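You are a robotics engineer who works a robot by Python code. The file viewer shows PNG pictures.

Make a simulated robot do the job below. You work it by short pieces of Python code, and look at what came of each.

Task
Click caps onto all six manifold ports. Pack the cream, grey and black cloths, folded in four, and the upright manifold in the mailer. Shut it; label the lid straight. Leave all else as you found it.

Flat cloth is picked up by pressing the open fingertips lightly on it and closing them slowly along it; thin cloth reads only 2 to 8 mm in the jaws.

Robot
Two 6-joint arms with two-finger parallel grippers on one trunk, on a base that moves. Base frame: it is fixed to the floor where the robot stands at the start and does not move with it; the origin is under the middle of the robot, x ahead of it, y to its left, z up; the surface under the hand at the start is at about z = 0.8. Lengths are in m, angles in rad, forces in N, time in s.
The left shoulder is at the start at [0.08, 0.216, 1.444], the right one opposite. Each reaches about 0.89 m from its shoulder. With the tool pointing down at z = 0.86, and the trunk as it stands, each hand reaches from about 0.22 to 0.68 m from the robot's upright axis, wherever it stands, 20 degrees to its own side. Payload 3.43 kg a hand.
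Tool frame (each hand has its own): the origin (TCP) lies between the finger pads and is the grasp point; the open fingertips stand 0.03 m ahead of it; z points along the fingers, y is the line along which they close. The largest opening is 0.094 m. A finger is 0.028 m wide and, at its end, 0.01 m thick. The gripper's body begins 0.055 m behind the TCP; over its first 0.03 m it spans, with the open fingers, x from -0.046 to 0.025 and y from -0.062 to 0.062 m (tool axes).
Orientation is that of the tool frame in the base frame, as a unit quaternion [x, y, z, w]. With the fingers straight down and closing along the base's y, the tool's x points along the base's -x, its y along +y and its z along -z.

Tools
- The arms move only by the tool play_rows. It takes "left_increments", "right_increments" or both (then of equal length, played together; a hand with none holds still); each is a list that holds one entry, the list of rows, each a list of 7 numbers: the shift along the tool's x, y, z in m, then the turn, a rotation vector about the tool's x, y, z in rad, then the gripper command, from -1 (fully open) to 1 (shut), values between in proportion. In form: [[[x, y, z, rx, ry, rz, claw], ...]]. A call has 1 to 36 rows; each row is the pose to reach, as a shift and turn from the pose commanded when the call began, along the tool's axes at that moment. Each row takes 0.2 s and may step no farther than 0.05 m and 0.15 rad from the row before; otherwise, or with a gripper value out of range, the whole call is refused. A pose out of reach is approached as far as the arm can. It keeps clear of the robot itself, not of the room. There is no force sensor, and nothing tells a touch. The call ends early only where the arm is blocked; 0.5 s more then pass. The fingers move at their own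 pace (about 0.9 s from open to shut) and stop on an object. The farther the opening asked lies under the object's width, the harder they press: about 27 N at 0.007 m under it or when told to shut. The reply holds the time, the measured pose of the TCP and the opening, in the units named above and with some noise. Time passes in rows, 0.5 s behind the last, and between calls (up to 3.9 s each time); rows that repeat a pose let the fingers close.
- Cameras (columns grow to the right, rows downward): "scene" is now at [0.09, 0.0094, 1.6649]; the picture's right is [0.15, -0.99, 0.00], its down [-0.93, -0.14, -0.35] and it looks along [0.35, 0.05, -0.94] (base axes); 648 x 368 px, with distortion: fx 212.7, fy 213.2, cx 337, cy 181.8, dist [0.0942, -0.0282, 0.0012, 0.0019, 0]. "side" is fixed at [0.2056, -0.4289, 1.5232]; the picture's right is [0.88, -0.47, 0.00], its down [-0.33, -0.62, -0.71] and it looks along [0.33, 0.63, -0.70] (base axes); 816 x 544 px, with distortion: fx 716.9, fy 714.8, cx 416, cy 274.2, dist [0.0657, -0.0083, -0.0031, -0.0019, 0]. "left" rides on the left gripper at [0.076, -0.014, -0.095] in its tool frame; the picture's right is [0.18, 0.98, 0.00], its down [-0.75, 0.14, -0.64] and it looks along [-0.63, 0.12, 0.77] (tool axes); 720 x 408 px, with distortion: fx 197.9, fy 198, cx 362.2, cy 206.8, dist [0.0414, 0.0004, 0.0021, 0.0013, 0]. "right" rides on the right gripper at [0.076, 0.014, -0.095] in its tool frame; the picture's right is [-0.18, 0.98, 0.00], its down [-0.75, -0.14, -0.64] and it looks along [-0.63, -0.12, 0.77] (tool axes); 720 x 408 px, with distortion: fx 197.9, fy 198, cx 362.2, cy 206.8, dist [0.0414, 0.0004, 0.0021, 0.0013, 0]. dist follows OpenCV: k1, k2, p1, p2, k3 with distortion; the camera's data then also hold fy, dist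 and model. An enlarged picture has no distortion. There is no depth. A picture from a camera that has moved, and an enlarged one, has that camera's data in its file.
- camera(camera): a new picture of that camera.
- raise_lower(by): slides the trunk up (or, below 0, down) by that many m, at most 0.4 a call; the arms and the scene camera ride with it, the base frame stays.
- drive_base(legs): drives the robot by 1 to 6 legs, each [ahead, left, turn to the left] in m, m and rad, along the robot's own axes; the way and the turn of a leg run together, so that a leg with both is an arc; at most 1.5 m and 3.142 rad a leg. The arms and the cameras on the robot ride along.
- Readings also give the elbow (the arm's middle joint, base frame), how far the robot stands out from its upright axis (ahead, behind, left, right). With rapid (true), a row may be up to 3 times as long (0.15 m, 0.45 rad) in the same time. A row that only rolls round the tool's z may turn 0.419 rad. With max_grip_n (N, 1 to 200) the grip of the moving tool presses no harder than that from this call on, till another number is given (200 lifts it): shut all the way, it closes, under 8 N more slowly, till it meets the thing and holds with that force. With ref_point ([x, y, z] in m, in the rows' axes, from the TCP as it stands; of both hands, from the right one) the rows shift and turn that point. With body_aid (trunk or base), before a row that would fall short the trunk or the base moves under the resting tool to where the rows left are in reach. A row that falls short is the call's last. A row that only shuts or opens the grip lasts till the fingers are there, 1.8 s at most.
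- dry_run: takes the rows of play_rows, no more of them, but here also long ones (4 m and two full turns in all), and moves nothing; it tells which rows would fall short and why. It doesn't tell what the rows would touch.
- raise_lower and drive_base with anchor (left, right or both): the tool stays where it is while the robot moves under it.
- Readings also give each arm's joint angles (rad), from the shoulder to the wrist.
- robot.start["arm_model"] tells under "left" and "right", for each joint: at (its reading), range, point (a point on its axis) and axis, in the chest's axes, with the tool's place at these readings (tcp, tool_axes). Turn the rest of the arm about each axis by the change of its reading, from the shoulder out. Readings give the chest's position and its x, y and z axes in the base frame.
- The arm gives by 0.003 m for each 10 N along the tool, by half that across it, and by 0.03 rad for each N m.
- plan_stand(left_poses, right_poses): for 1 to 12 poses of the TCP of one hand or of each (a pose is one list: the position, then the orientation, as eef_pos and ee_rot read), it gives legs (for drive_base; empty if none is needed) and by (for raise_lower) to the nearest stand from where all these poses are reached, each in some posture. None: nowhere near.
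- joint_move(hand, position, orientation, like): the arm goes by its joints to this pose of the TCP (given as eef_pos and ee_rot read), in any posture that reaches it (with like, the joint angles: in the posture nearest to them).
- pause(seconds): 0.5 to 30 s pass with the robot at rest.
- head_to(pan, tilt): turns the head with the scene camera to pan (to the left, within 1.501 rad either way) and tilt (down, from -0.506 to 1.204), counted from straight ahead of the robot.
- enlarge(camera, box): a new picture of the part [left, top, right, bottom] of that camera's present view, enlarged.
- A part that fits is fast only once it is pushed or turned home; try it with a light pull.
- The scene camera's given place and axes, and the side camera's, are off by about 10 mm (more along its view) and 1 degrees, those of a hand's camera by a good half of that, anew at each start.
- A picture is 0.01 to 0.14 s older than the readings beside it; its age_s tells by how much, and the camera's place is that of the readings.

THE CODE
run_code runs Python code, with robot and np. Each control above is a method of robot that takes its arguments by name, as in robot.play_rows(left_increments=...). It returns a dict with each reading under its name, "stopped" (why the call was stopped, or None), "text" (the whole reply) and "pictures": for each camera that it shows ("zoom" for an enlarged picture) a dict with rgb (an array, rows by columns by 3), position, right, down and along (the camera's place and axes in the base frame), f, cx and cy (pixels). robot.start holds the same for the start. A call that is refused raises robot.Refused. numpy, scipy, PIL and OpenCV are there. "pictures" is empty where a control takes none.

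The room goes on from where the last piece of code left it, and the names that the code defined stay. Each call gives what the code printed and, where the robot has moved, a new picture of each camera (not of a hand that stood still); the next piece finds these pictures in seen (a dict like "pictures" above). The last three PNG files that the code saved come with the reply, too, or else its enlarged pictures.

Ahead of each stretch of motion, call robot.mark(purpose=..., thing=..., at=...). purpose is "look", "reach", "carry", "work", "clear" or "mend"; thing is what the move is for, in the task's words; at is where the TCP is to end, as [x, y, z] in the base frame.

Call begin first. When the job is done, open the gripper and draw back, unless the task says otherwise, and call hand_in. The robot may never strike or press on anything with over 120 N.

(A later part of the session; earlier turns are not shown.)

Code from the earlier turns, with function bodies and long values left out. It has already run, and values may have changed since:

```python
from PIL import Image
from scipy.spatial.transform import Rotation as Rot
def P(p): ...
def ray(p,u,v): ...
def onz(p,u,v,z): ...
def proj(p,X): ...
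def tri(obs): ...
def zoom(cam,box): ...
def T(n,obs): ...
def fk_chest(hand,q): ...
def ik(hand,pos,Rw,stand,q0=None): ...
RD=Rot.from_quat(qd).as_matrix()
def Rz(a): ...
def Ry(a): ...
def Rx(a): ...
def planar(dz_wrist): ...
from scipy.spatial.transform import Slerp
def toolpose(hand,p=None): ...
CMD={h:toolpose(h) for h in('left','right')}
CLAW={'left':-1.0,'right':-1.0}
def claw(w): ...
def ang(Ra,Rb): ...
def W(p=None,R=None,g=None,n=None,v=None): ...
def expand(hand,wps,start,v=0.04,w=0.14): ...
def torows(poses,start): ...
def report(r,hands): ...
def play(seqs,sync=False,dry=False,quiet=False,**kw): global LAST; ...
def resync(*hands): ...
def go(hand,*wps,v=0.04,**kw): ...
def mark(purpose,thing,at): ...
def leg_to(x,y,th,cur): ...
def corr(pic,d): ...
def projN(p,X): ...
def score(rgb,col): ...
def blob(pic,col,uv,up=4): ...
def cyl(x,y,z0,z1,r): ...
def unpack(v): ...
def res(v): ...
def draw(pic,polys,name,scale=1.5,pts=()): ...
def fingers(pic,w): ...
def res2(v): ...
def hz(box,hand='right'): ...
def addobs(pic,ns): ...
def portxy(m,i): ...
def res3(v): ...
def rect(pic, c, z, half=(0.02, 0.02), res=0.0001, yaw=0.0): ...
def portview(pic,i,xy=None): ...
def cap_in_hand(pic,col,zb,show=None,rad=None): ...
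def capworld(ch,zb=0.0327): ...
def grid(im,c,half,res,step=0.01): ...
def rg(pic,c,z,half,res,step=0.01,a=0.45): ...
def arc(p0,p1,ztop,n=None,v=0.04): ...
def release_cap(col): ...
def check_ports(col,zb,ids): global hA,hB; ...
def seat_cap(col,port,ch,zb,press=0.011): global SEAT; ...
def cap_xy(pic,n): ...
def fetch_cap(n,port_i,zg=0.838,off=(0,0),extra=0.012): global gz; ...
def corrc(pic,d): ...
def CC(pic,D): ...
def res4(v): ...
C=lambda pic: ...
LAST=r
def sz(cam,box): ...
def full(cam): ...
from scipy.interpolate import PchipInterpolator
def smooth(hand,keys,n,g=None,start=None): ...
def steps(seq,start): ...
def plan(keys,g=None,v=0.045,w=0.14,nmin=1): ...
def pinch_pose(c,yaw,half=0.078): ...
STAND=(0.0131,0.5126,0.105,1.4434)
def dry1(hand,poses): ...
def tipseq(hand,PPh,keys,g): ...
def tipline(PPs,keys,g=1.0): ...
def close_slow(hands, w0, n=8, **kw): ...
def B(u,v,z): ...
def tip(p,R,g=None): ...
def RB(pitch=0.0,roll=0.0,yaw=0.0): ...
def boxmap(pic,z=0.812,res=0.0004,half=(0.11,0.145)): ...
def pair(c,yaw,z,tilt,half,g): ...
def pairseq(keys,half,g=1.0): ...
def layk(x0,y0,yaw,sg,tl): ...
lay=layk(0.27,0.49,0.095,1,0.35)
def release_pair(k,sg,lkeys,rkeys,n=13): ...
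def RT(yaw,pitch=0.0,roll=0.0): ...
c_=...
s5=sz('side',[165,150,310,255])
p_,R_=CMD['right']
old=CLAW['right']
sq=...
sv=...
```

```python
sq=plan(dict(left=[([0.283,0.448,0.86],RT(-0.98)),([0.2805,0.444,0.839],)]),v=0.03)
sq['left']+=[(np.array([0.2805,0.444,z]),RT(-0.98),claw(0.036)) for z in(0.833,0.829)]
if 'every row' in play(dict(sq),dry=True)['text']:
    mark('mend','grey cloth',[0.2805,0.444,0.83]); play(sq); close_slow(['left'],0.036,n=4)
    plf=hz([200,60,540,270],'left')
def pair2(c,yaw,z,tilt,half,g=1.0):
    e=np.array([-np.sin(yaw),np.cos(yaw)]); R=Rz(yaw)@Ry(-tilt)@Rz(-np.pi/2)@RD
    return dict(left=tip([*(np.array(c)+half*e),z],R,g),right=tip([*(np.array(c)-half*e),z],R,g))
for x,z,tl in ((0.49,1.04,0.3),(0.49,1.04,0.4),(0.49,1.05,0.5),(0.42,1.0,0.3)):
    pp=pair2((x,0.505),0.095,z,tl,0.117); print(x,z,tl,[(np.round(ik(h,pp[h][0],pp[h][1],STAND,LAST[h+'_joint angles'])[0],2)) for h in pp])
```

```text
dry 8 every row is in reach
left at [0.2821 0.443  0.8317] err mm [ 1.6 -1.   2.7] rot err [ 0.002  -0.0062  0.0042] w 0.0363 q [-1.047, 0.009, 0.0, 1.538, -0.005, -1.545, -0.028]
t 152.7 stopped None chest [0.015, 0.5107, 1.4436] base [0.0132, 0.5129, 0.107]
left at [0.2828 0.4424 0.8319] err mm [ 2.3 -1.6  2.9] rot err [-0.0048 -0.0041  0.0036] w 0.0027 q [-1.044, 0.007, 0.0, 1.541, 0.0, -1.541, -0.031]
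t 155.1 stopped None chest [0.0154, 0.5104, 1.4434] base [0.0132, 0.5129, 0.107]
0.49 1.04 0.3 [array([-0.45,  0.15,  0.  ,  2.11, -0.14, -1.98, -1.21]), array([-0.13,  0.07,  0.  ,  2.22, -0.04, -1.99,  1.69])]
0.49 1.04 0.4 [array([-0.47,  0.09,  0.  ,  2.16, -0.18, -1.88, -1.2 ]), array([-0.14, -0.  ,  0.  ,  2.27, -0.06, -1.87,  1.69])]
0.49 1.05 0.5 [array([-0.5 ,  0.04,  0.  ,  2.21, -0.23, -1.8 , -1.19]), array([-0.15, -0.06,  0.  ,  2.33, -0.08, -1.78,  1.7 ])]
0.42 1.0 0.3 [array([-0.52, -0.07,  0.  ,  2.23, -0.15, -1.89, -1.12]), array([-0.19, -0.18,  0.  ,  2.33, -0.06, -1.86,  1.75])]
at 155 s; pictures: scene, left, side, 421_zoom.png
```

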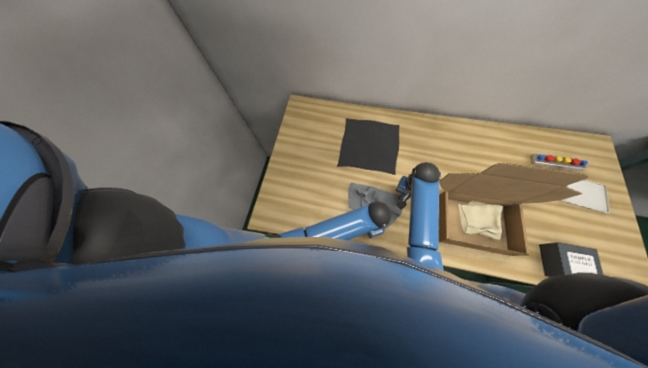

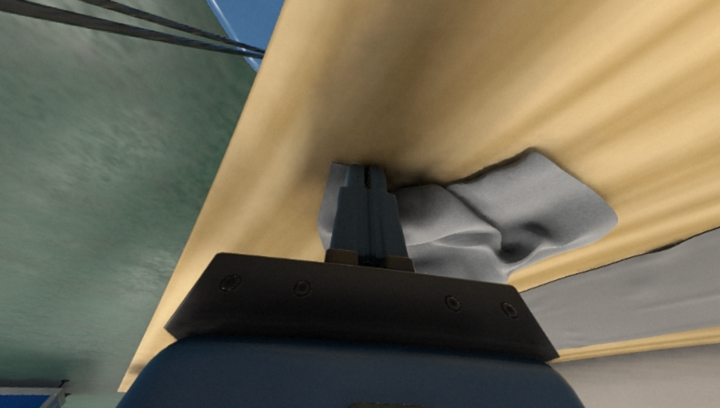

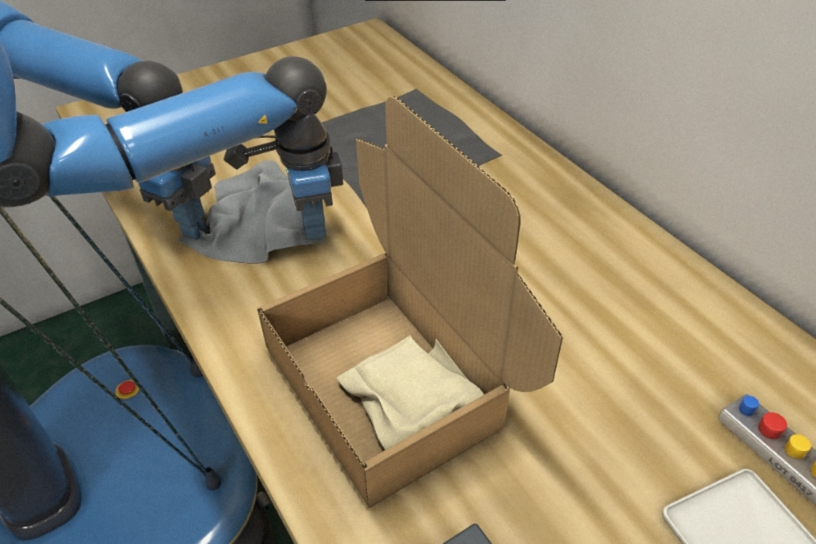

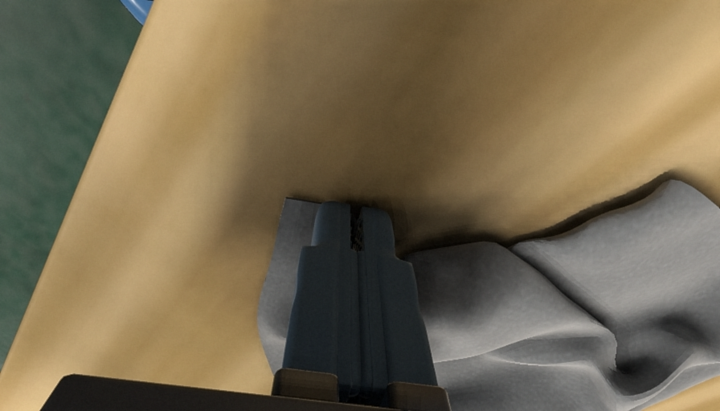

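```python
def joint_path(keys,n):
    """keys: list of dict(hand->(p,R)); same timing for both hands"""
    hands=list(keys[0]); K={h:[CMD[h]]+[k[h][:2] for k in keys] for h in hands}
    d=np.array([max(max(np.linalg.norm(K[h][i+1][0]-K[h][i][0]),0.33*ang(K[h][i][1],K[h][i+1][1])) for h in hands)+1e-5 for i in range(len(keys))]); s=np.r_[0,np.cumsum(d)]
    wgt=np.ones(n); 
    if n>3: wgt[0]=0.6; wgt[-1]=0.45; wgt[-2]=0.85
    u=np.clip(np.cumsum(wgt)/wgt.sum()*s[-1],0,s[-1]); out={}
    for h in hands:
        f=PchipInterpolator(s,np.array([k[0] for k in K[h]])); sl=Slerp(s,Rot.from_matrix(np.array([k[1] for k in K[h]])))
        G=[CLAW[h]]
        for k in keys: G.append(k[h][2] if len(k[h])>2 else G[-1])
        out[h]=[(f(x),sl(x).as_matrix(),float(np.interp(x,s,G))) for x in u]
    return out
def jplan(keys,v=0.045,w=0.14):
    for n in range(1,200):
        sq=joint_path(keys,n)
        if all(a<=v and b<=w for a,b in (steps(sq[h],CMD[h]) for h in sq)): return sq
def tips(s): return s[0]+s[1]@[0,0,0.03]
H2=0.1165
keys=[dict(right=tip([0.435,0.345,0.885],RT(-0.5)),left=tip([0.305,0.485,0.88],RT(-1.15))),
      dict(right=tip([0.45,0.38,0.975],RT(-1.1,0.2)),left=tip([0.37,0.58,0.975],RT(-1.4,0.22))),
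      pair2((0.48,0.505),0.095,1.042,0.38,H2)]
sq=jplan(keys,v=0.035)
print(np.round([np.linalg.norm(tips(a)-tips(b)) for a,b in zip(sq['left'],sq['right'])],3))
flat=[(0.472,1.03,0.35),(0.455,1.012,0.3),(0.433,0.99,0.25),(0.41,0.963,0.2),(0.385,0.933,0.15),(0.358,0.903,0.1),(0.332,0.874,0.07),(0.308,0.848,0.04),(0.287,0.828,0.02),(0.27,0.815,0.0),(0.262,0.81,0.0)]
L=[pair2((x,0.505+(x-0.48)*0.095),0.095,z,tl,H2) for x,z,tl in flat]; FLAT={h:[l[h] for l in L] for h in('left','right')}
if 'every row' in play({h:sq[h]+FLAT[h] for h in sq},dry=True)['text']:
    mark('mend','grey cloth',sq['right'][-1][0]); play(sq)
    sv=sz('side',[170,20,450,290]); c_=sz('scene',[300,130,450,240])
```

```text
[0.19  0.19  0.191 0.193 0.196 0.2   0.205 0.21  0.214 0.218 0.222 0.226
 0.231 0.233]
dry 25 every row is in reach
right at [0.4816 0.3886 1.0698] err mm [ 1.6  0.6 -0.1] rot err [-0.0011  0.0021 -0.001 ] w 0.0025 q [-0.162, -0.007, 0.0, 2.288, -0.066, -1.909, 1.705]
left at [0.4593 0.6195 1.0699] err mm [ 1.4 -0.5  0. ] rot err [0.0031 0.0052 0.0027] w 0.0027 q [-0.469, 0.084, 0.0, 2.185, -0.18, -1.927, -1.196]
t 158.5 stopped None chest [0.0156, 0.5101, 1.4434] base [0.0132, 0.5128, 0.107]
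at 159 s; pictures: scene, right, left, side, 427_zoom.png, 428_zoom.png
```

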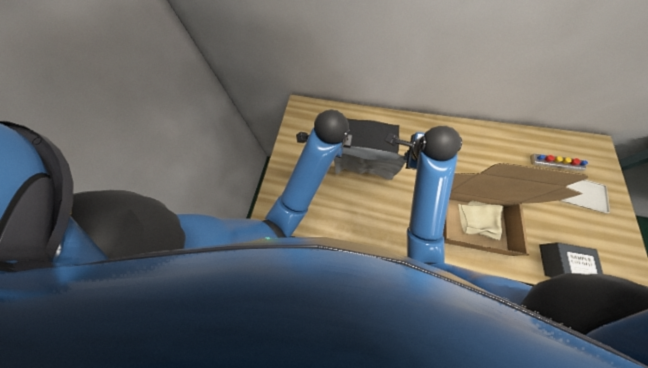

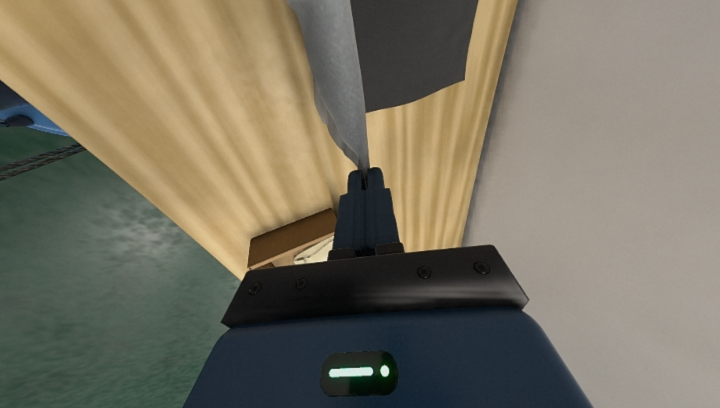

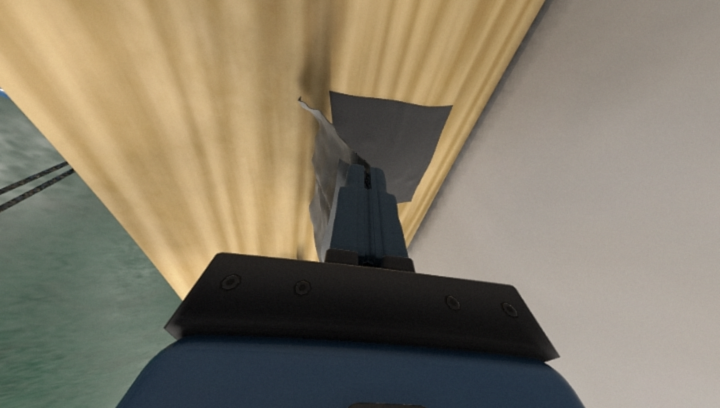

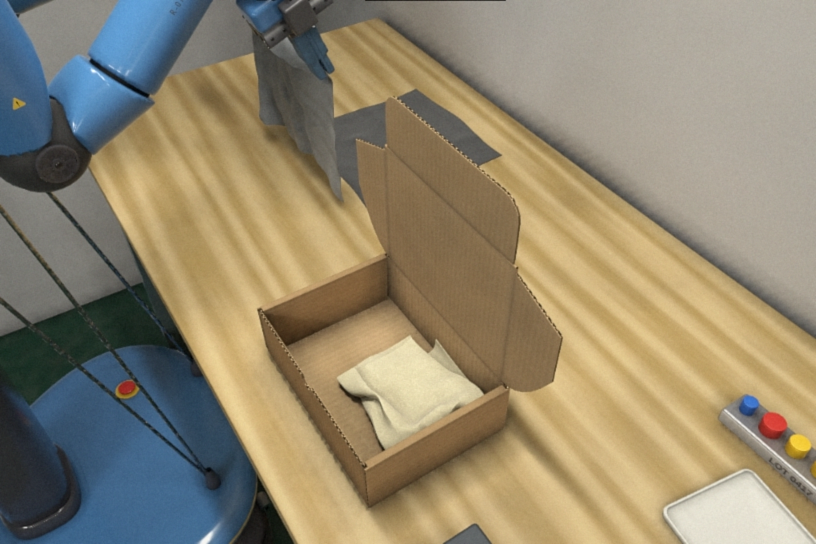

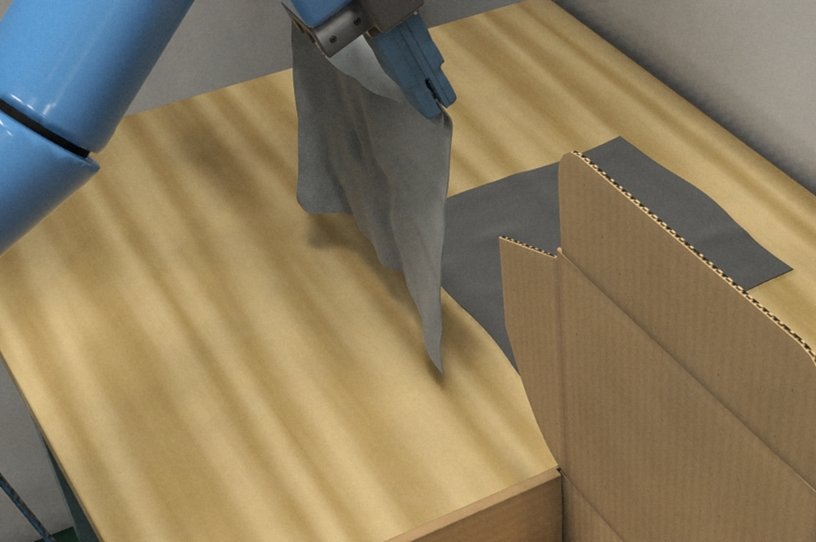

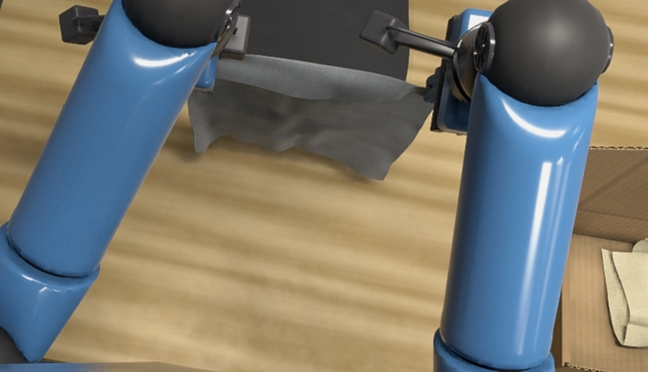

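```python
flat=[(0.49,1.04,0.38),(0.488,1.032,0.36),(0.468,1.02,0.33),(0.445,1.006,0.29),(0.42,0.986,0.25),(0.395,0.96,0.2),(0.37,0.932,0.15),(0.345,0.903,0.1),(0.321,0.875,0.07),(0.298,0.85,0.04),(0.278,0.83,0.02),(0.26,0.817,0.0),(0.25,0.811,0.0)]
L=[pair2((x,0.505+(x-0.48)*0.095),0.095,z,tl,H2) for x,z,tl in flat]; FLAT={h:[l[h] for l in L] for h in('left','right')}
if 'every row' in play(dict(FLAT),dry=True)['text']:
    mark('mend','grey cloth',FLAT['right'][-1][0]); play(FLAT)
    sv=sz('side',[110,110,380,300]); c_=sz('scene',[300,150,440,250])
```

```text
dry 13 every row is in reach
left at [0.2398 0.5974 0.8417] err mm [ 0.9 -1.7  0.7] rot err [0.0005 0.0002 0.0068] w 0.0025 q [-0.778, -0.386, 0.0, 1.925, 0.0, -1.541, -0.789]
right at [0.2621 0.3676 0.8417] err mm [1.1 0.4 0.7] rot err [-0.0021 -0.0039 -0.0026] w 0.0025 q [-0.318, -0.541, 0.0, 2.014, -0.003, -1.471, 1.897]
t 164.8 stopped None chest [0.0154, 0.5102, 1.4434] base [0.0131, 0.5128, 0.107]
at 165 s; pictures: scene, right, left, side, 434_zoom.png, 435_zoom.png
```

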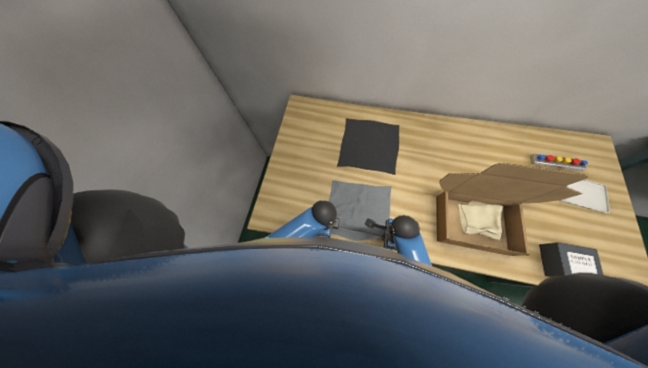

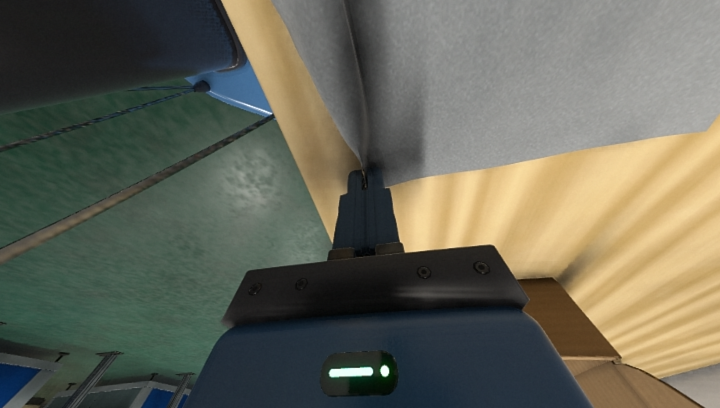

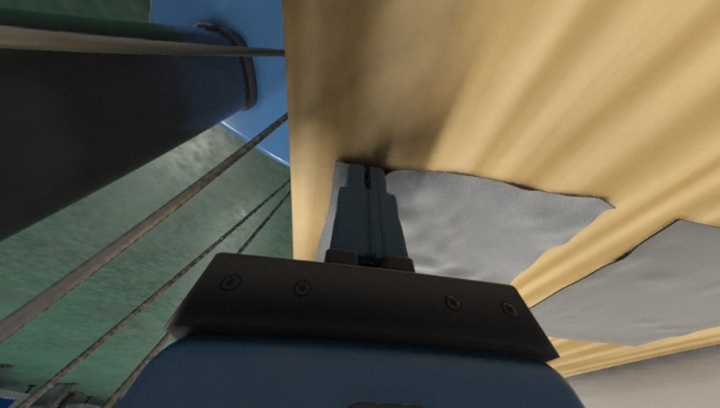

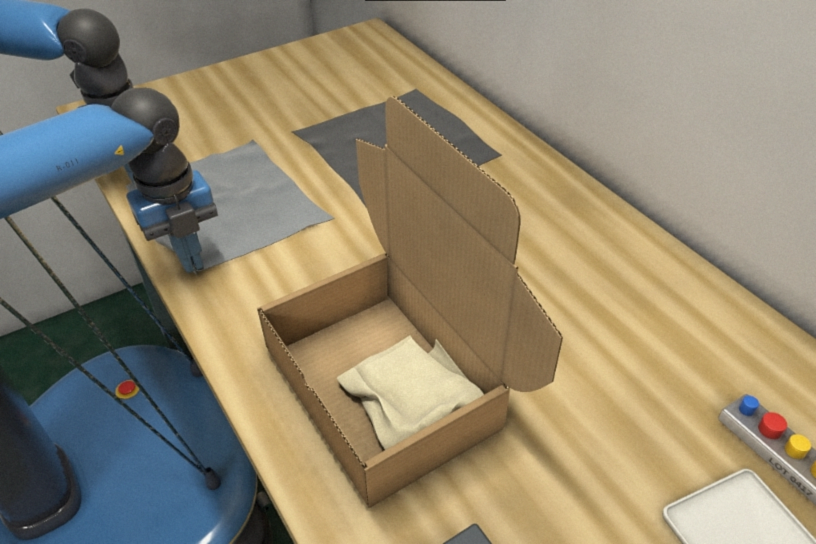

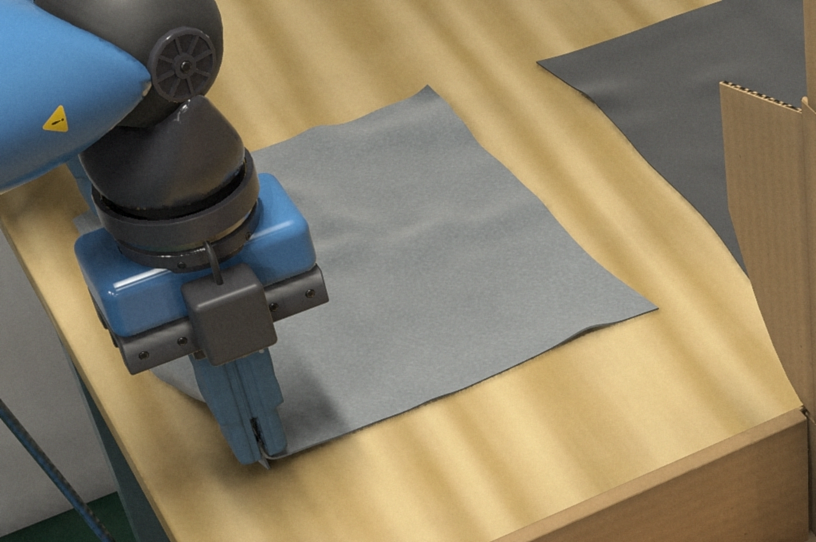

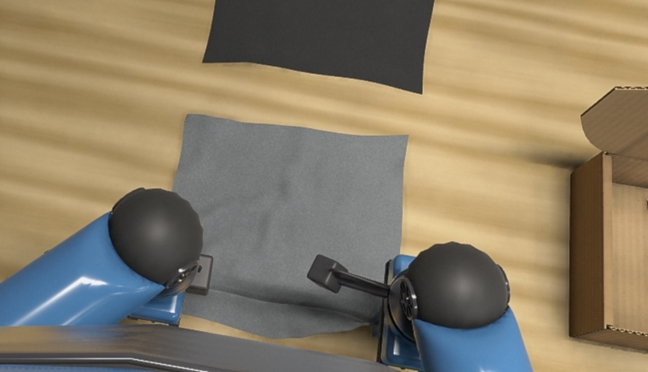

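```python
fl=onz(C(c_),186,114,0.802); fr=onz(C(c_),409,135,0.802); print(fl,fr,onz(C(sv),430,86,0.802),onz(C(sv),659,308,0.802))
ks=[pair2((0.25,0.483),0.095,0.811,0,H2,claw(0.026)),pair2((0.243,0.4825),0.095,0.818,0,H2,claw(0.03)),pair2((0.243,0.4825),0.095,0.84,0,H2,claw(0.034)),pair2((0.265,0.485),0.095,0.858,0,0.111,claw(0.04)),pair2((0.30,0.488),0.095,0.86,0,0.104,claw(0.04)),pair2((0.328,0.491),0.095,0.85,0,0.10,claw(0.04))]
sq={h:[k[h] for k in ks] for h in('left','right')}
if 'every row' in play(dict(sq),dry=True)['text']:
    mark('mend','grey cloth',sq['right'][-1][0]); play(sq)
    sv=sz('side',[110,110,380,300]); c_=sz('scene',[300,150,440,250]); plf=full('left'); pr=full('right')
    Image.fromarray(np.vstack([np.hstack([rg(C(q_),(0.33,0.49),0.802,(0.16,0.16),0.0006,0.02,0.25) for q_ in L_]) for L_ in((sv,c_),(plf,pr))])).save('a.png')
```

```text
[0.439  0.6314 0.802 ] [0.4822 0.3796 0.802 ] [0.4406 0.6351 0.802 ] [0.4832 0.3776 0.802 ]
dry 6 every row is in reach
left at [0.3198 0.5898 0.8802] err mm [ 1.3 -0.7  0.2] rot err [0.0002 0.0001 0.006 ] w 0.0397 q [-0.621, -0.195, 0.0, 1.897, 0.0, -1.702, -0.948]
right at [0.3378 0.3916 0.88  ] err mm [0.3 0.2 0. ] rot err [-0.004   0.0025 -0.0026] w 0.0397 q [-0.279, -0.325, 0.0, 2.0, -0.003, -1.679, 1.857]
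t 167.2 stopped None chest [0.0143, 0.5101, 1.4434] base [0.0131, 0.5129, 0.107]
at 167 s; pictures: scene, right, left, side, a.png
```

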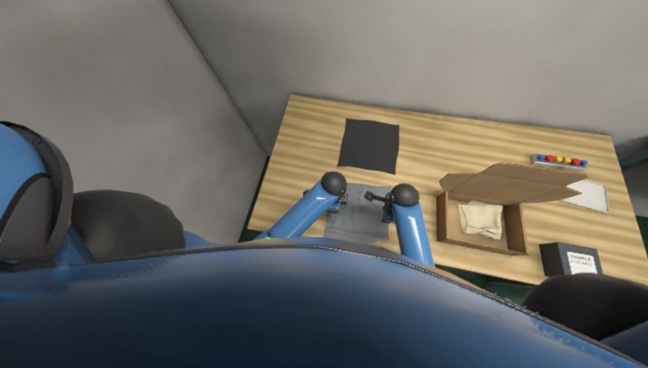

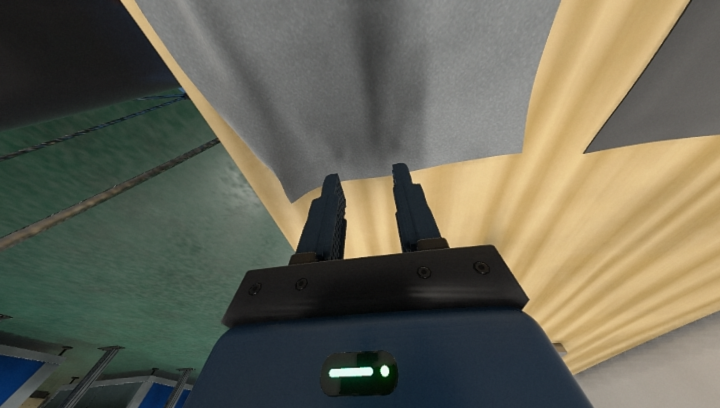

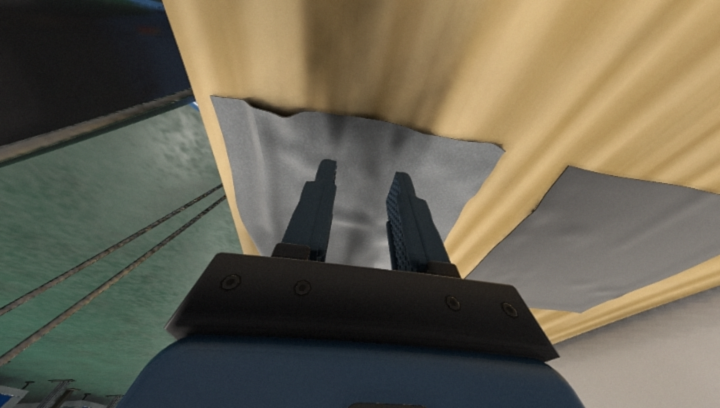

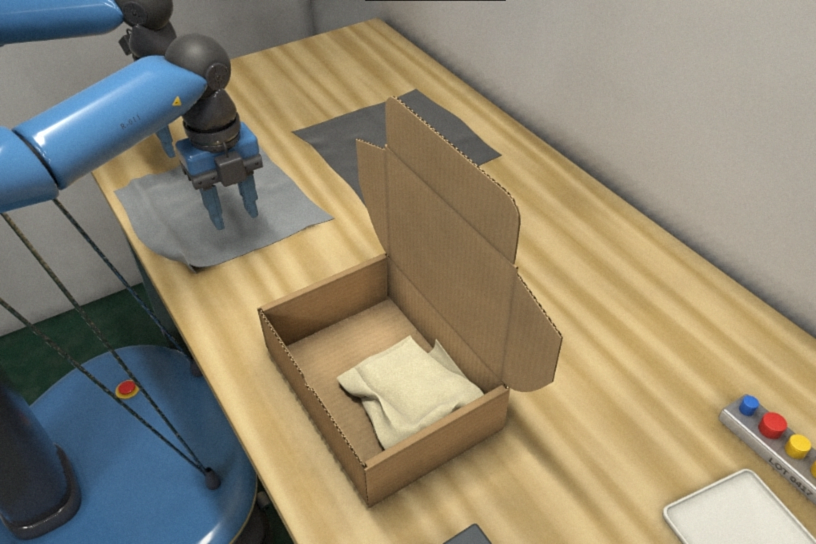

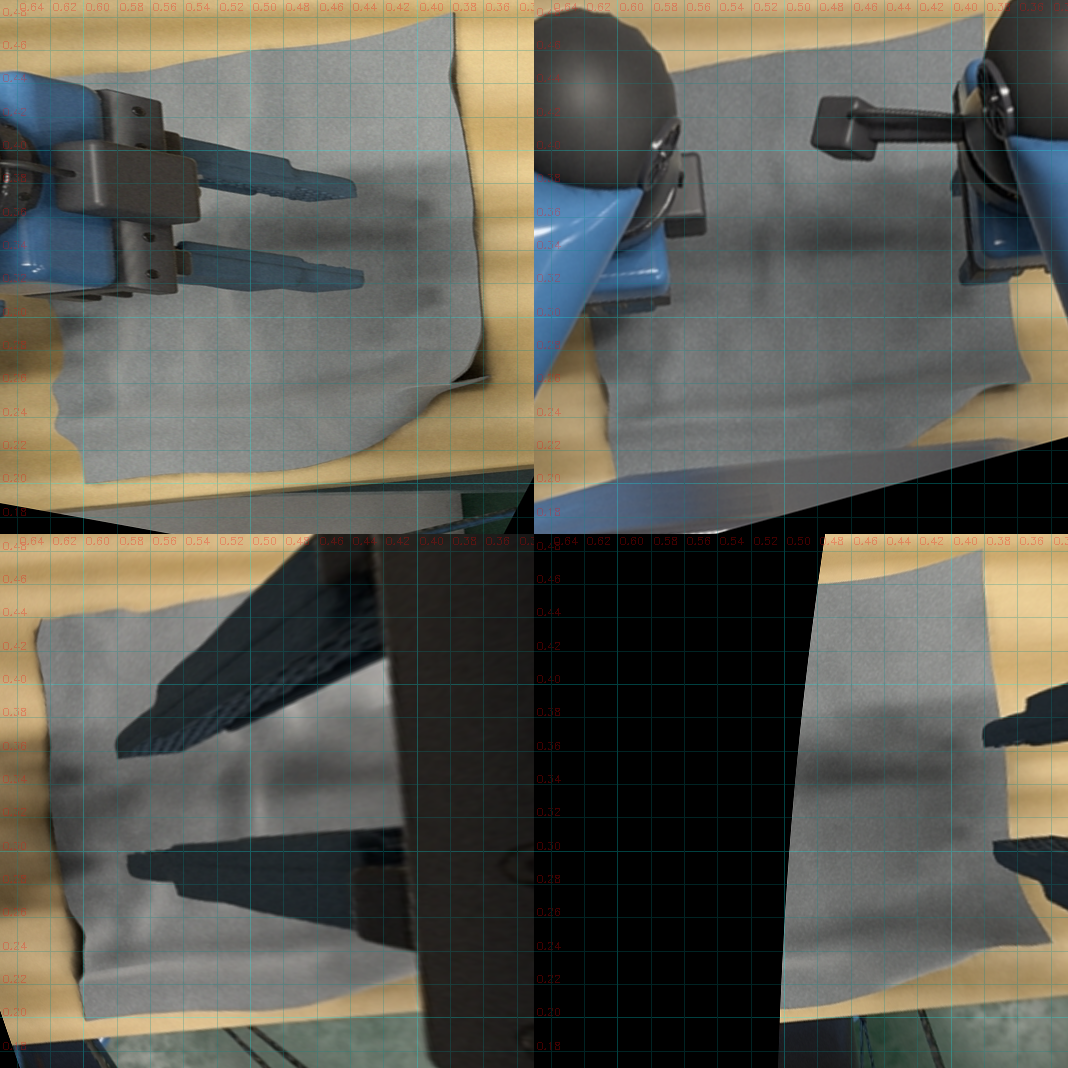

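```python
c0=(0.3295,0.494); yw=0.125
def p2seq(keys,half):
    L=[pair2((k[0],k[1]),k[2],k[3],k[4],half,k[5] if len(k)>5 else 1.0) for k in keys]
    return {h:[l[h] for l in L] for h in('left','right')}
sq=p2seq([(*c0,yw,z,0,claw(0.04)) for z in(0.828,0.811,0.803,0.7993)],0.10)
mark('mend','grey cloth',sq['right'][-1][0]); play(sq); close_slow(['left','right'],0.04,n=4)
if all(0.0015<LAST[h+'_gripper_width']<0.011 for h in('left','right')):
    lift=[(*c0,yw,0.813,0),(0.327,0.494,yw,0.838,0),(0.322,0.493,yw,0.866,0),(0.313,0.492,0.12,0.893,0),(0.30,0.491,0.11,0.917,0),(0.286,0.49,0.1,0.932,0),(0.275,0.49,0.095,0.937,0),(0.27,0.49,0.095,0.936,0),(0.27,0.49,0.095,0.934,0)]
    A=p2seq(lift+lay,0.10)
    if 'every row' in play(dict(A),dry=True)['text']:
        mark('work','grey cloth',A['right'][-1][0]); play(A)
        plf=hz([100,40,520,270],'left'); sv=sz('side',[130,110,370,290]); c_=sz('scene',[300,150,440,250])
```

```text
left at [0.3186 0.5919 0.8311] err mm [ 1.6 -1.3  1.8] rot err [ 0.0009 -0.0015  0.0027] w 0.0397 q [-0.62, -0.194, 0.0, 1.74, 0.0, -1.546, -0.923]
right at [0.3433 0.3949 0.8319] err mm [1.3 0.1 2.6] rot err [-0.0055 -0.0001 -0.0062] w 0.0397 q [-0.286, -0.298, 0.0, 1.827, -0.005, -1.532, 1.838]
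t 168.5 stopped None chest [0.0147, 0.5103, 1.4436] base [0.0131, 0.5128, 0.107]
left at [0.3179 0.5916 0.8312] err mm [ 0.9 -1.7  1.9] rot err [ 0.0024 -0.0028  0.0022] w 0.0027 q [-0.623, -0.195, 0.0, 1.742, -0.003, -1.546, -0.922]
right at [0.3437 0.3954 0.832 ] err mm [1.7 0.6 2.7] rot err [ 0.0016 -0.0005 -0.0036] w 0.0078 q [-0.281, -0.298, 0.0, 1.829, 0.002, -1.531, 1.831]
t 175.3 stopped None chest [0.0146, 0.5103, 1.4434] base [0.0132, 0.5128, 0.107]
dry 19 every row is in reach
left at [0.4518 0.6075 0.8407] err mm [ 0.9 -0.2  0.5] rot err [0.0008 0.0006 0.0026] w 0.0025 q [-0.356, 0.339, 0.0, 1.094, 0.122, -1.763, -1.213]
right at [0.4709 0.4083 0.8398] err mm [ 1.  -0.3 -0.4] rot err [-0.0006  0.0016 -0.0044] w 0.0 q [-0.155, 0.253, 0.0, 1.211, 0.058, -1.813, 1.74]
t 179.6 stopped None chest [0.0156, 0.5101, 1.4434] base [0.0132, 0.5128, 0.107]
at 180 s; pictures: scene, right, left, side, 456_zoom.png, 457_zoom.png, 458_zoom.png
```

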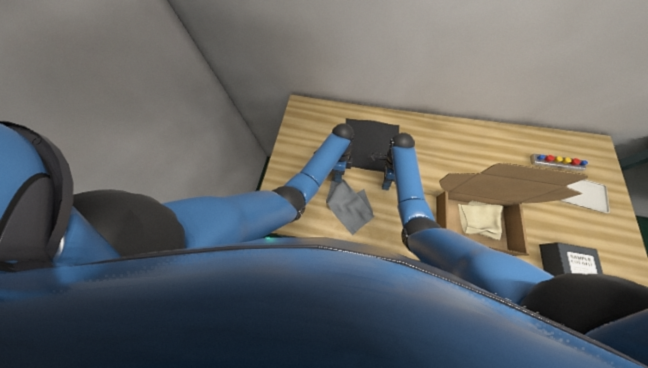

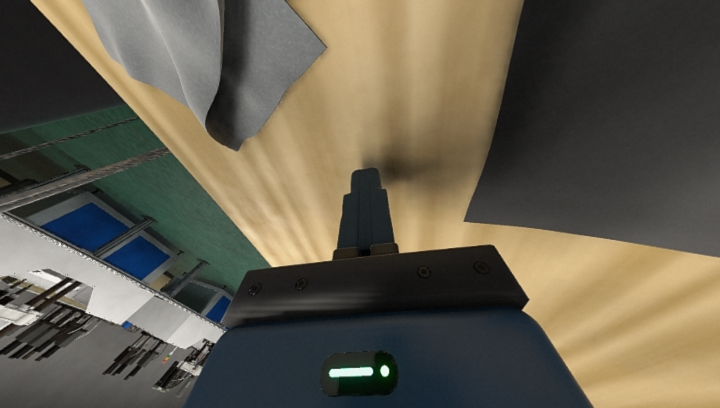

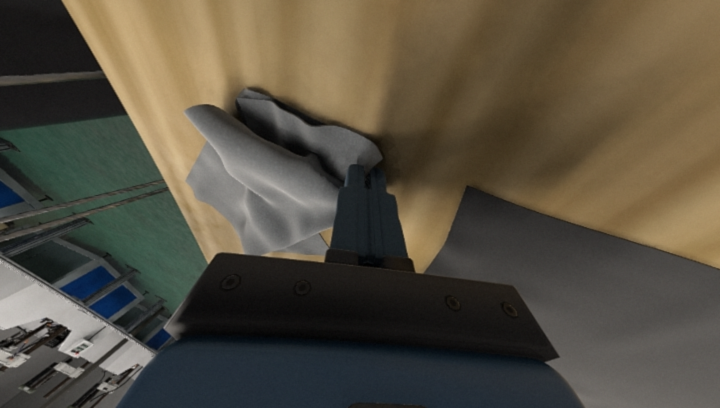

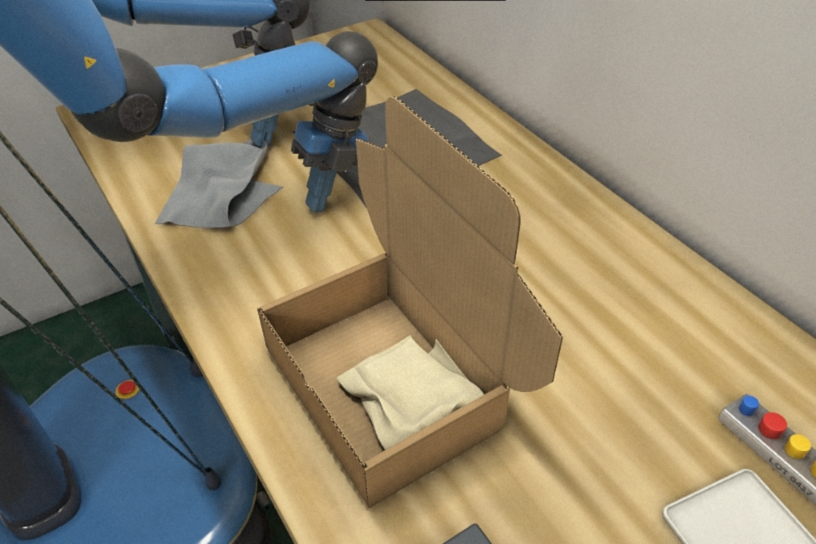

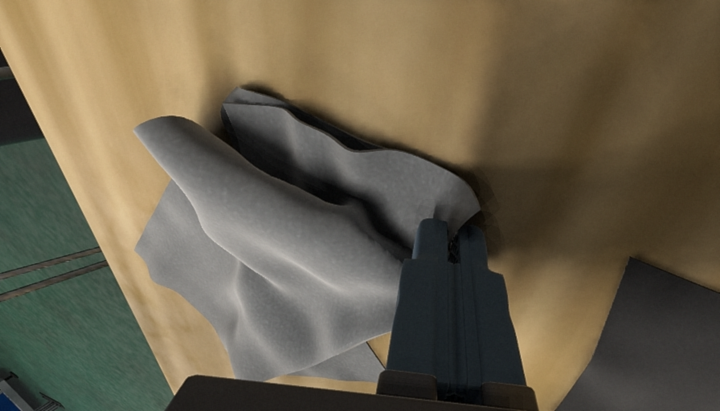

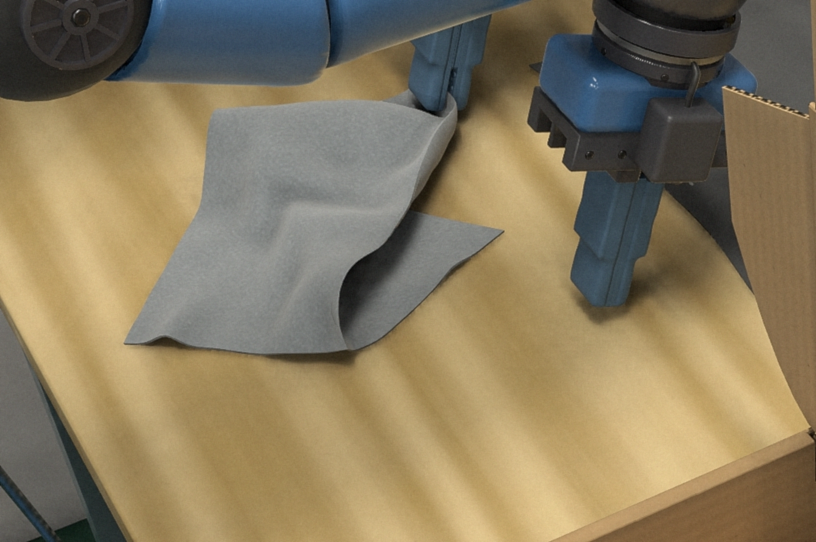

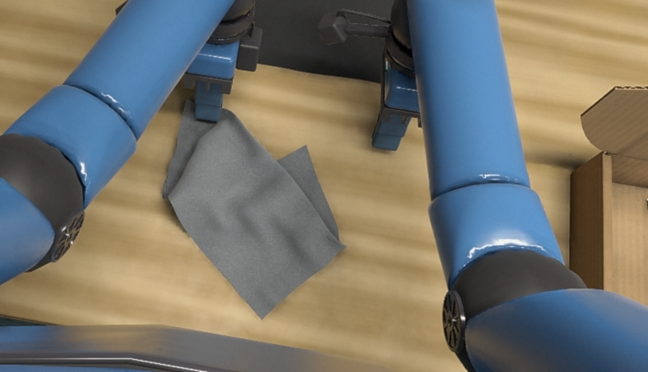

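```python
a=sz('side',[150,130,300,240]); b=sz('scene',[322,170,388,242]); c2=hz([60,0,360,170])
```

```text
at 180 s; pictures: 460_zoom.png, 461_zoom.png, 462_zoom.png
```

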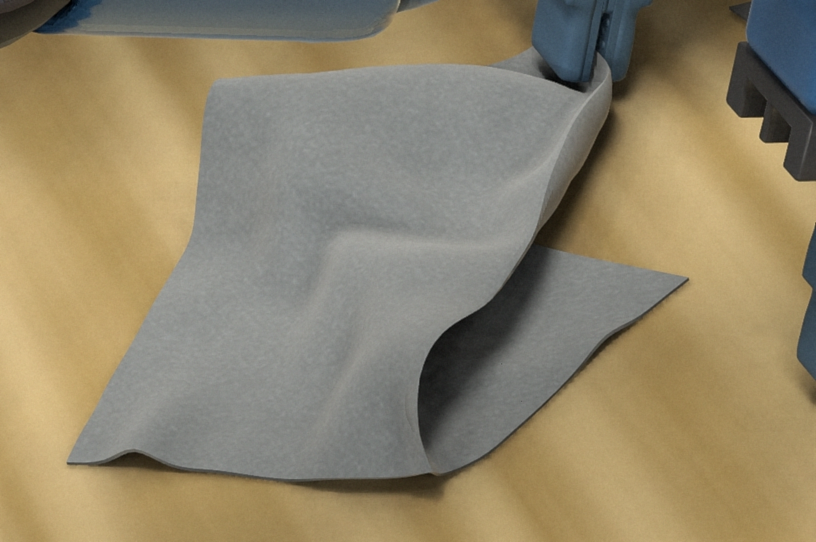

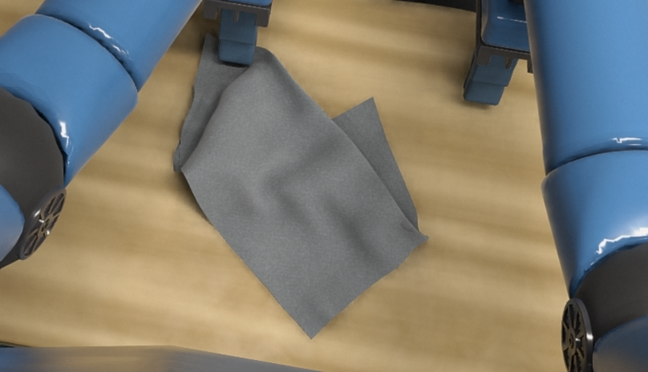

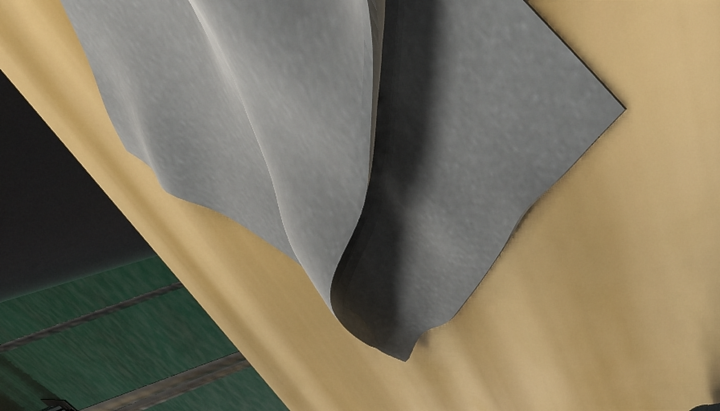

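```python
RM=T('RM',[(C(a),437,473),(C(b),428,238),(C(c2),405,360)])
T('RF',[(C(a),688,280),(C(b),373,97),(C(c2),626,108)]);T('RN',[(C(a),68,463),(C(b),311,339)])
ca=np.array([(437,473),(424,450),(418,415),(420,380),(430,350),(452,326),(486,305),(512,272),(535,235),(548,185),(570,130),(595,90)],float)
cc_=np.array([(405,360),(375,346),(350,331),(335,313),(330,293),(335,270),(348,243),(362,215),(370,180),(372,120),(372,60),(368,0)],float)
cb=np.array([(428,238),(418,229),(400,208),(380,180),(355,147),(333,120),(310,98),(285,68),(265,48)],float)
def dense(c,n=400):
    s=np.r_[0,np.cumsum(np.linalg.norm(np.diff(c,axis=0),axis=1))]; t=np.linspace(0,s[-1],n); return np.c_[np.interp(t,s,c[:,0]),np.interp(t,s,c[:,1])]
Db,Dc=dense(cb),dense(cc_)
for u,v in ca[:9]:
    zs=np.arange(0.80,0.87,0.0005); X=np.array([onz(C(a),u,v,z) for z in zs])
    eb=np.array([np.min(np.linalg.norm(Db-q,axis=1)) for q in projN(C(b),X)]); ec=np.array([np.min(np.linalg.norm(Dc-q,axis=1)) for q in projN(C(c2),X)])
    print((u,v),X[eb.argmin()],round(eb.min(),1),X[ec.argmin()],round(ec.min(),1))
Image.fromarray(np.hstack([rg(C(q_),(0.33,0.52),0.812,(0.13,0.13),0.0005,0.02,0.25) for q_ in (b,a)])).save('a.png')
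```

```text
RM [0.3355 0.4235 0.8101] [0.0017 0.0007 0.0012]
RF [0.44   0.4899 0.8   ] [0.0005 0.0002 0.0007]
RN [0.2385 0.4922 0.7997] [0.0004 0.0004]
(np.float64(437.0), np.float64(473.0)) [0.3375 0.4264 0.8065] 0.2 [0.337  0.4228 0.8095] 9.1
(np.float64(424.0), np.float64(450.0)) [0.3356 0.4284 0.815 ] 0.3 [0.3356 0.4284 0.815 ] 0.5
(np.float64(418.0), np.float64(415.0)) [0.3374 0.4353 0.823 ] 0.1 [0.3376 0.4365 0.822 ] 0.5
(np.float64(420.0), np.float64(380.0)) [0.3418 0.4442 0.8285] 0.2 [0.3462 0.4728 0.806 ] 0.2
(np.float64(430.0), np.float64(350.0)) [0.3483 0.4536 0.831 ] 0.3 [0.3501 0.4646 0.8225] 0.4
(np.float64(452.0), np.float64(326.0)) [0.3582 0.4638 0.8295] 0.3 [0.3588 0.4677 0.8265] 0.3
(np.float64(486.0), np.float64(305.0)) [0.3722 0.4775 0.823 ] 0.1 [0.3675 0.4513 0.843 ] 0.8
(np.float64(512.0), np.float64(272.0)) [0.3851 0.4919 0.8215] 0.3 [0.378  0.4548 0.8495] 0.5
(np.float64(535.0), np.float64(235.0)) [0.3979 0.5077 0.821 ] 0.4 [0.3949 0.4929 0.832 ] 0.3
at 180 s; pictures: a.png
```

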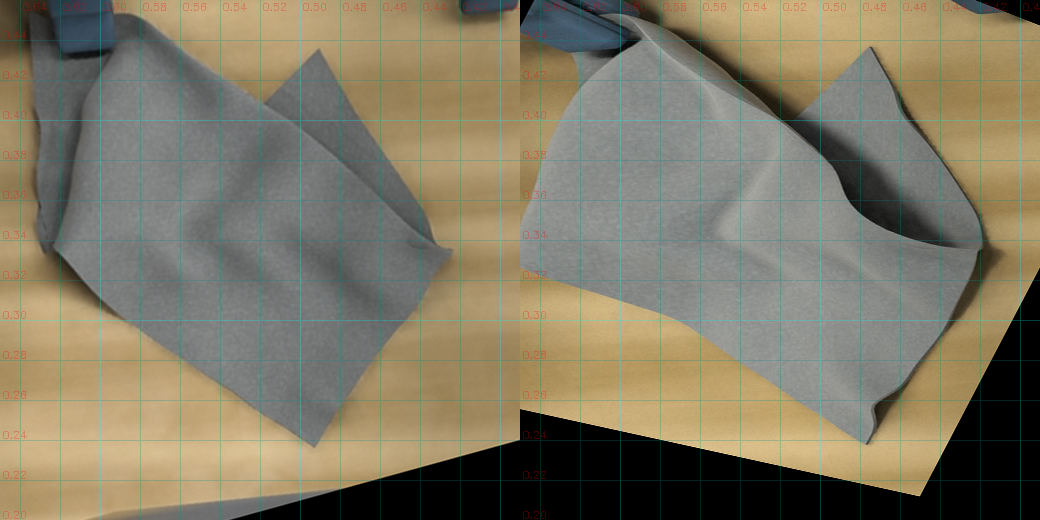

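```python
gx=np.array([0.3445,0.449]); Rg=RT(-2.08)
sq=plan(dict(right=[tip([0.44,0.41,0.86],RT(-1.6,-0.2)),tip([0.365,0.44,0.865],Rg),tip([*gx,0.84],Rg),tip([*gx,0.809],Rg)]),g=dict(right=claw(0.042)),v=0.03)
sq['right']=[(p_,R_,max(claw(0.042),1-(i+1)*0.25)) for i,(p_,R_,g_) in enumerate(sq['right'])]
if 'every row' in play(dict(sq),dry=True)['text']:
    mark('mend','grey cloth',sq['right'][-1][0]); play(sq)
    a=sz('side',[150,130,300,240]); pr=hz([240,40,500,260])
    close_slow(['right'],0.042,n=3)
    b=sz('side',[150,130,300,240])
```

```text
dry 10 every row is in reach
right at [0.3462 0.45   0.8386] err mm [ 1.7  1.  -0.4] rot err [-0.002   0.0021 -0.002 ] w 0.0416 q [-0.468, -0.227, 0.0, 1.792, 0.0, -1.569, 2.651]
t 182.2 stopped None chest [0.0156, 0.5102, 1.4434] base [0.0132, 0.5128, 0.107]
right at [0.3464 0.4493 0.8392] err mm [1.9 0.3 0.2] rot err [-0.0016  0.0024 -0.0028] w 0.0025 q [-0.466, -0.227, 0.0, 1.794, 0.0, -1.571, 2.649]
t 184.4 stopped None chest [0.0159, 0.5101, 1.4434] base [0.0132, 0.5128, 0.107]
at 184 s; pictures: scene, right, side, 466_zoom.png, 467_zoom.png, 470_zoom.png
```

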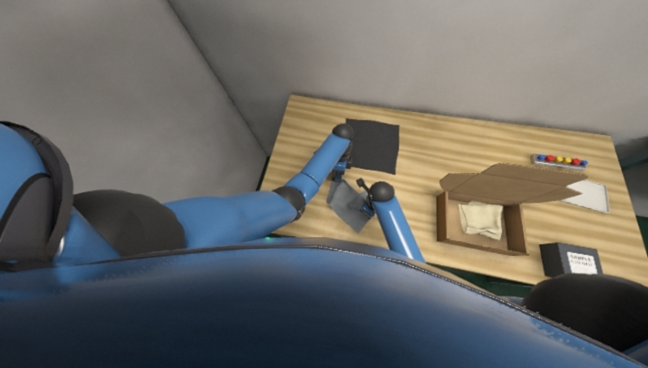

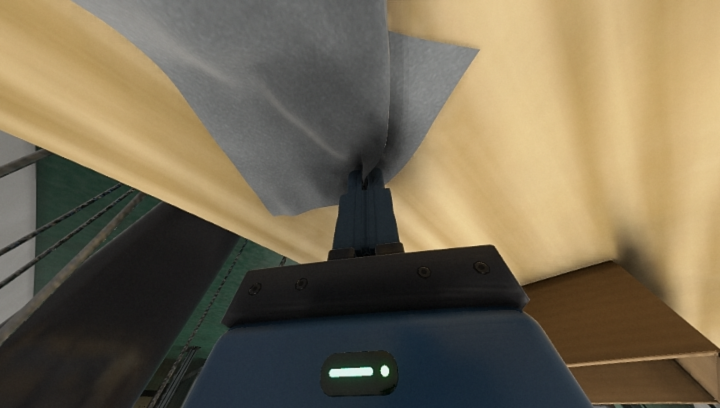

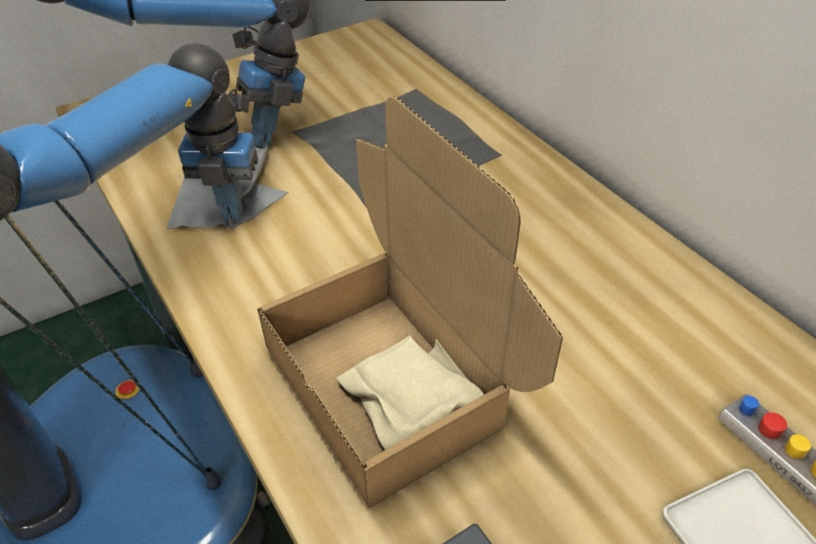

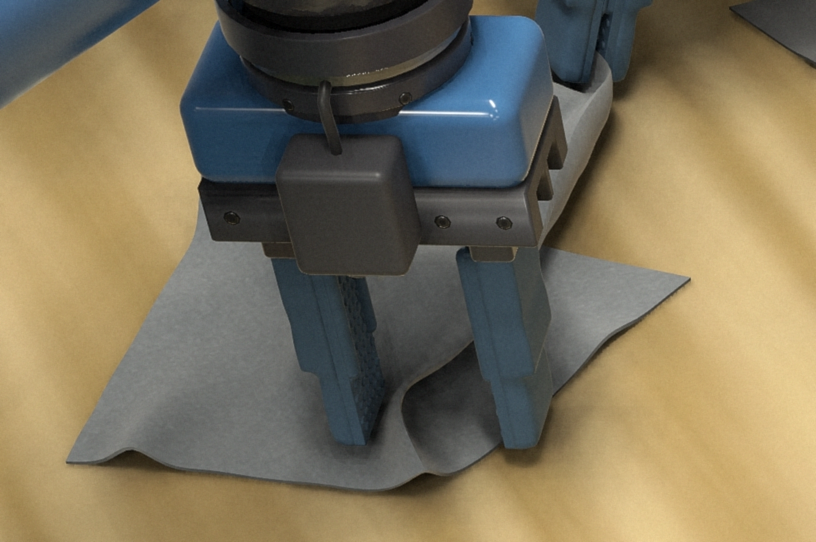

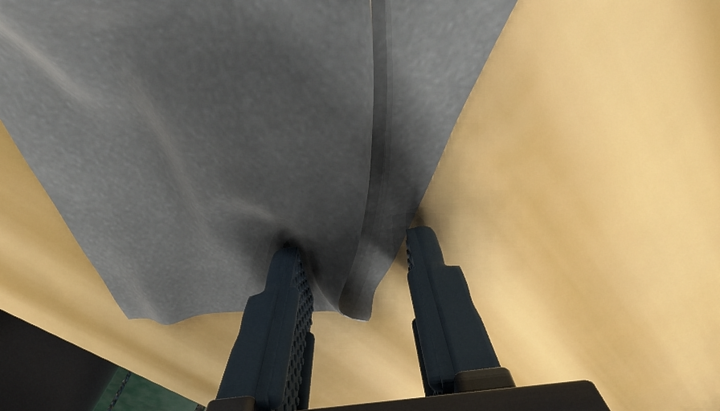

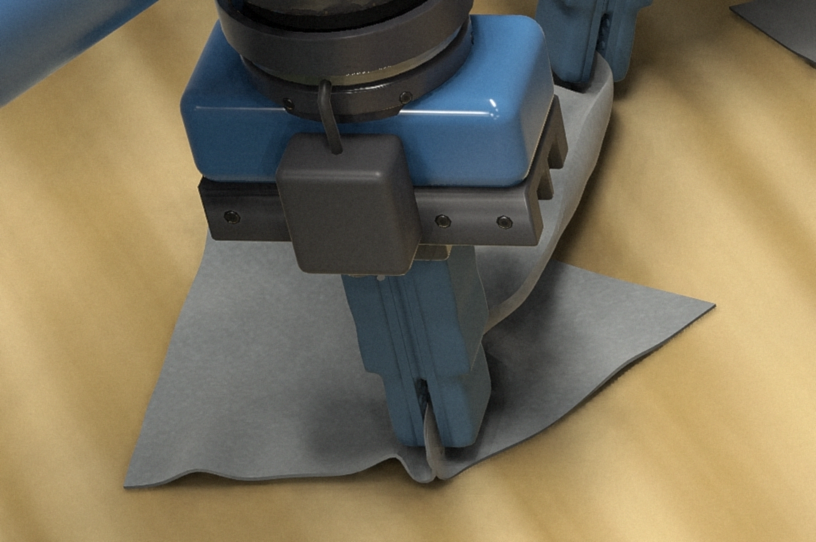

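```python
H3=0.099
keys=[dict(right=tip([0.33,0.435,0.87],RT(-1.95)),left=tip([0.40,0.612,0.87],RT(-1.65,-0.2))),
      dict(right=tip([0.30,0.41,0.925],RT(-1.7)),left=tip([0.325,0.603,0.925],RT(-1.55,-0.08))),
      pair2((0.272,0.49),0.095,0.938,0,H3)]
sq=jplan(keys,v=0.03)
print(np.round([np.linalg.norm(tips(a_)-tips(b_)) for a_,b_ in zip(sq['left'],sq['right'])],3))
if 'every row' in play(dict(sq),dry=True)['text']:
    mark('mend','grey cloth',sq['right'][-1][0]); play(sq)
    sv=sz('side',[70,90,310,280]); plf=hz([220,20,520,260],'left'); pr=hz([220,0,520,240])
```

```text
[0.186 0.188 0.19  0.191 0.192 0.194 0.195 0.196 0.197 0.198]
dry 10 every row is in reach
right at [0.2826 0.3921 0.9675] err mm [ 1.2  0.7 -0.5] rot err [ 0.0021  0.0028 -0.0021] w 0.0025 q [-0.387, -0.45, 0.0, 2.361, 0.003, -1.913, 1.967]
left at [0.265  0.5878 0.9689] err mm [ 2.4 -0.7  0.9] rot err [-0.0001  0.0036  0.0017] w 0.0025 q [-0.744, -0.286, 0.0, 2.255, 0.002, -1.97, -0.829]
t 186.9 stopped None chest [0.0158, 0.5103, 1.4434] base [0.0132, 0.5129, 0.107]
at 187 s; pictures: scene, right, left, side, 476_zoom.png, 477_zoom.png, 478_zoom.png
```

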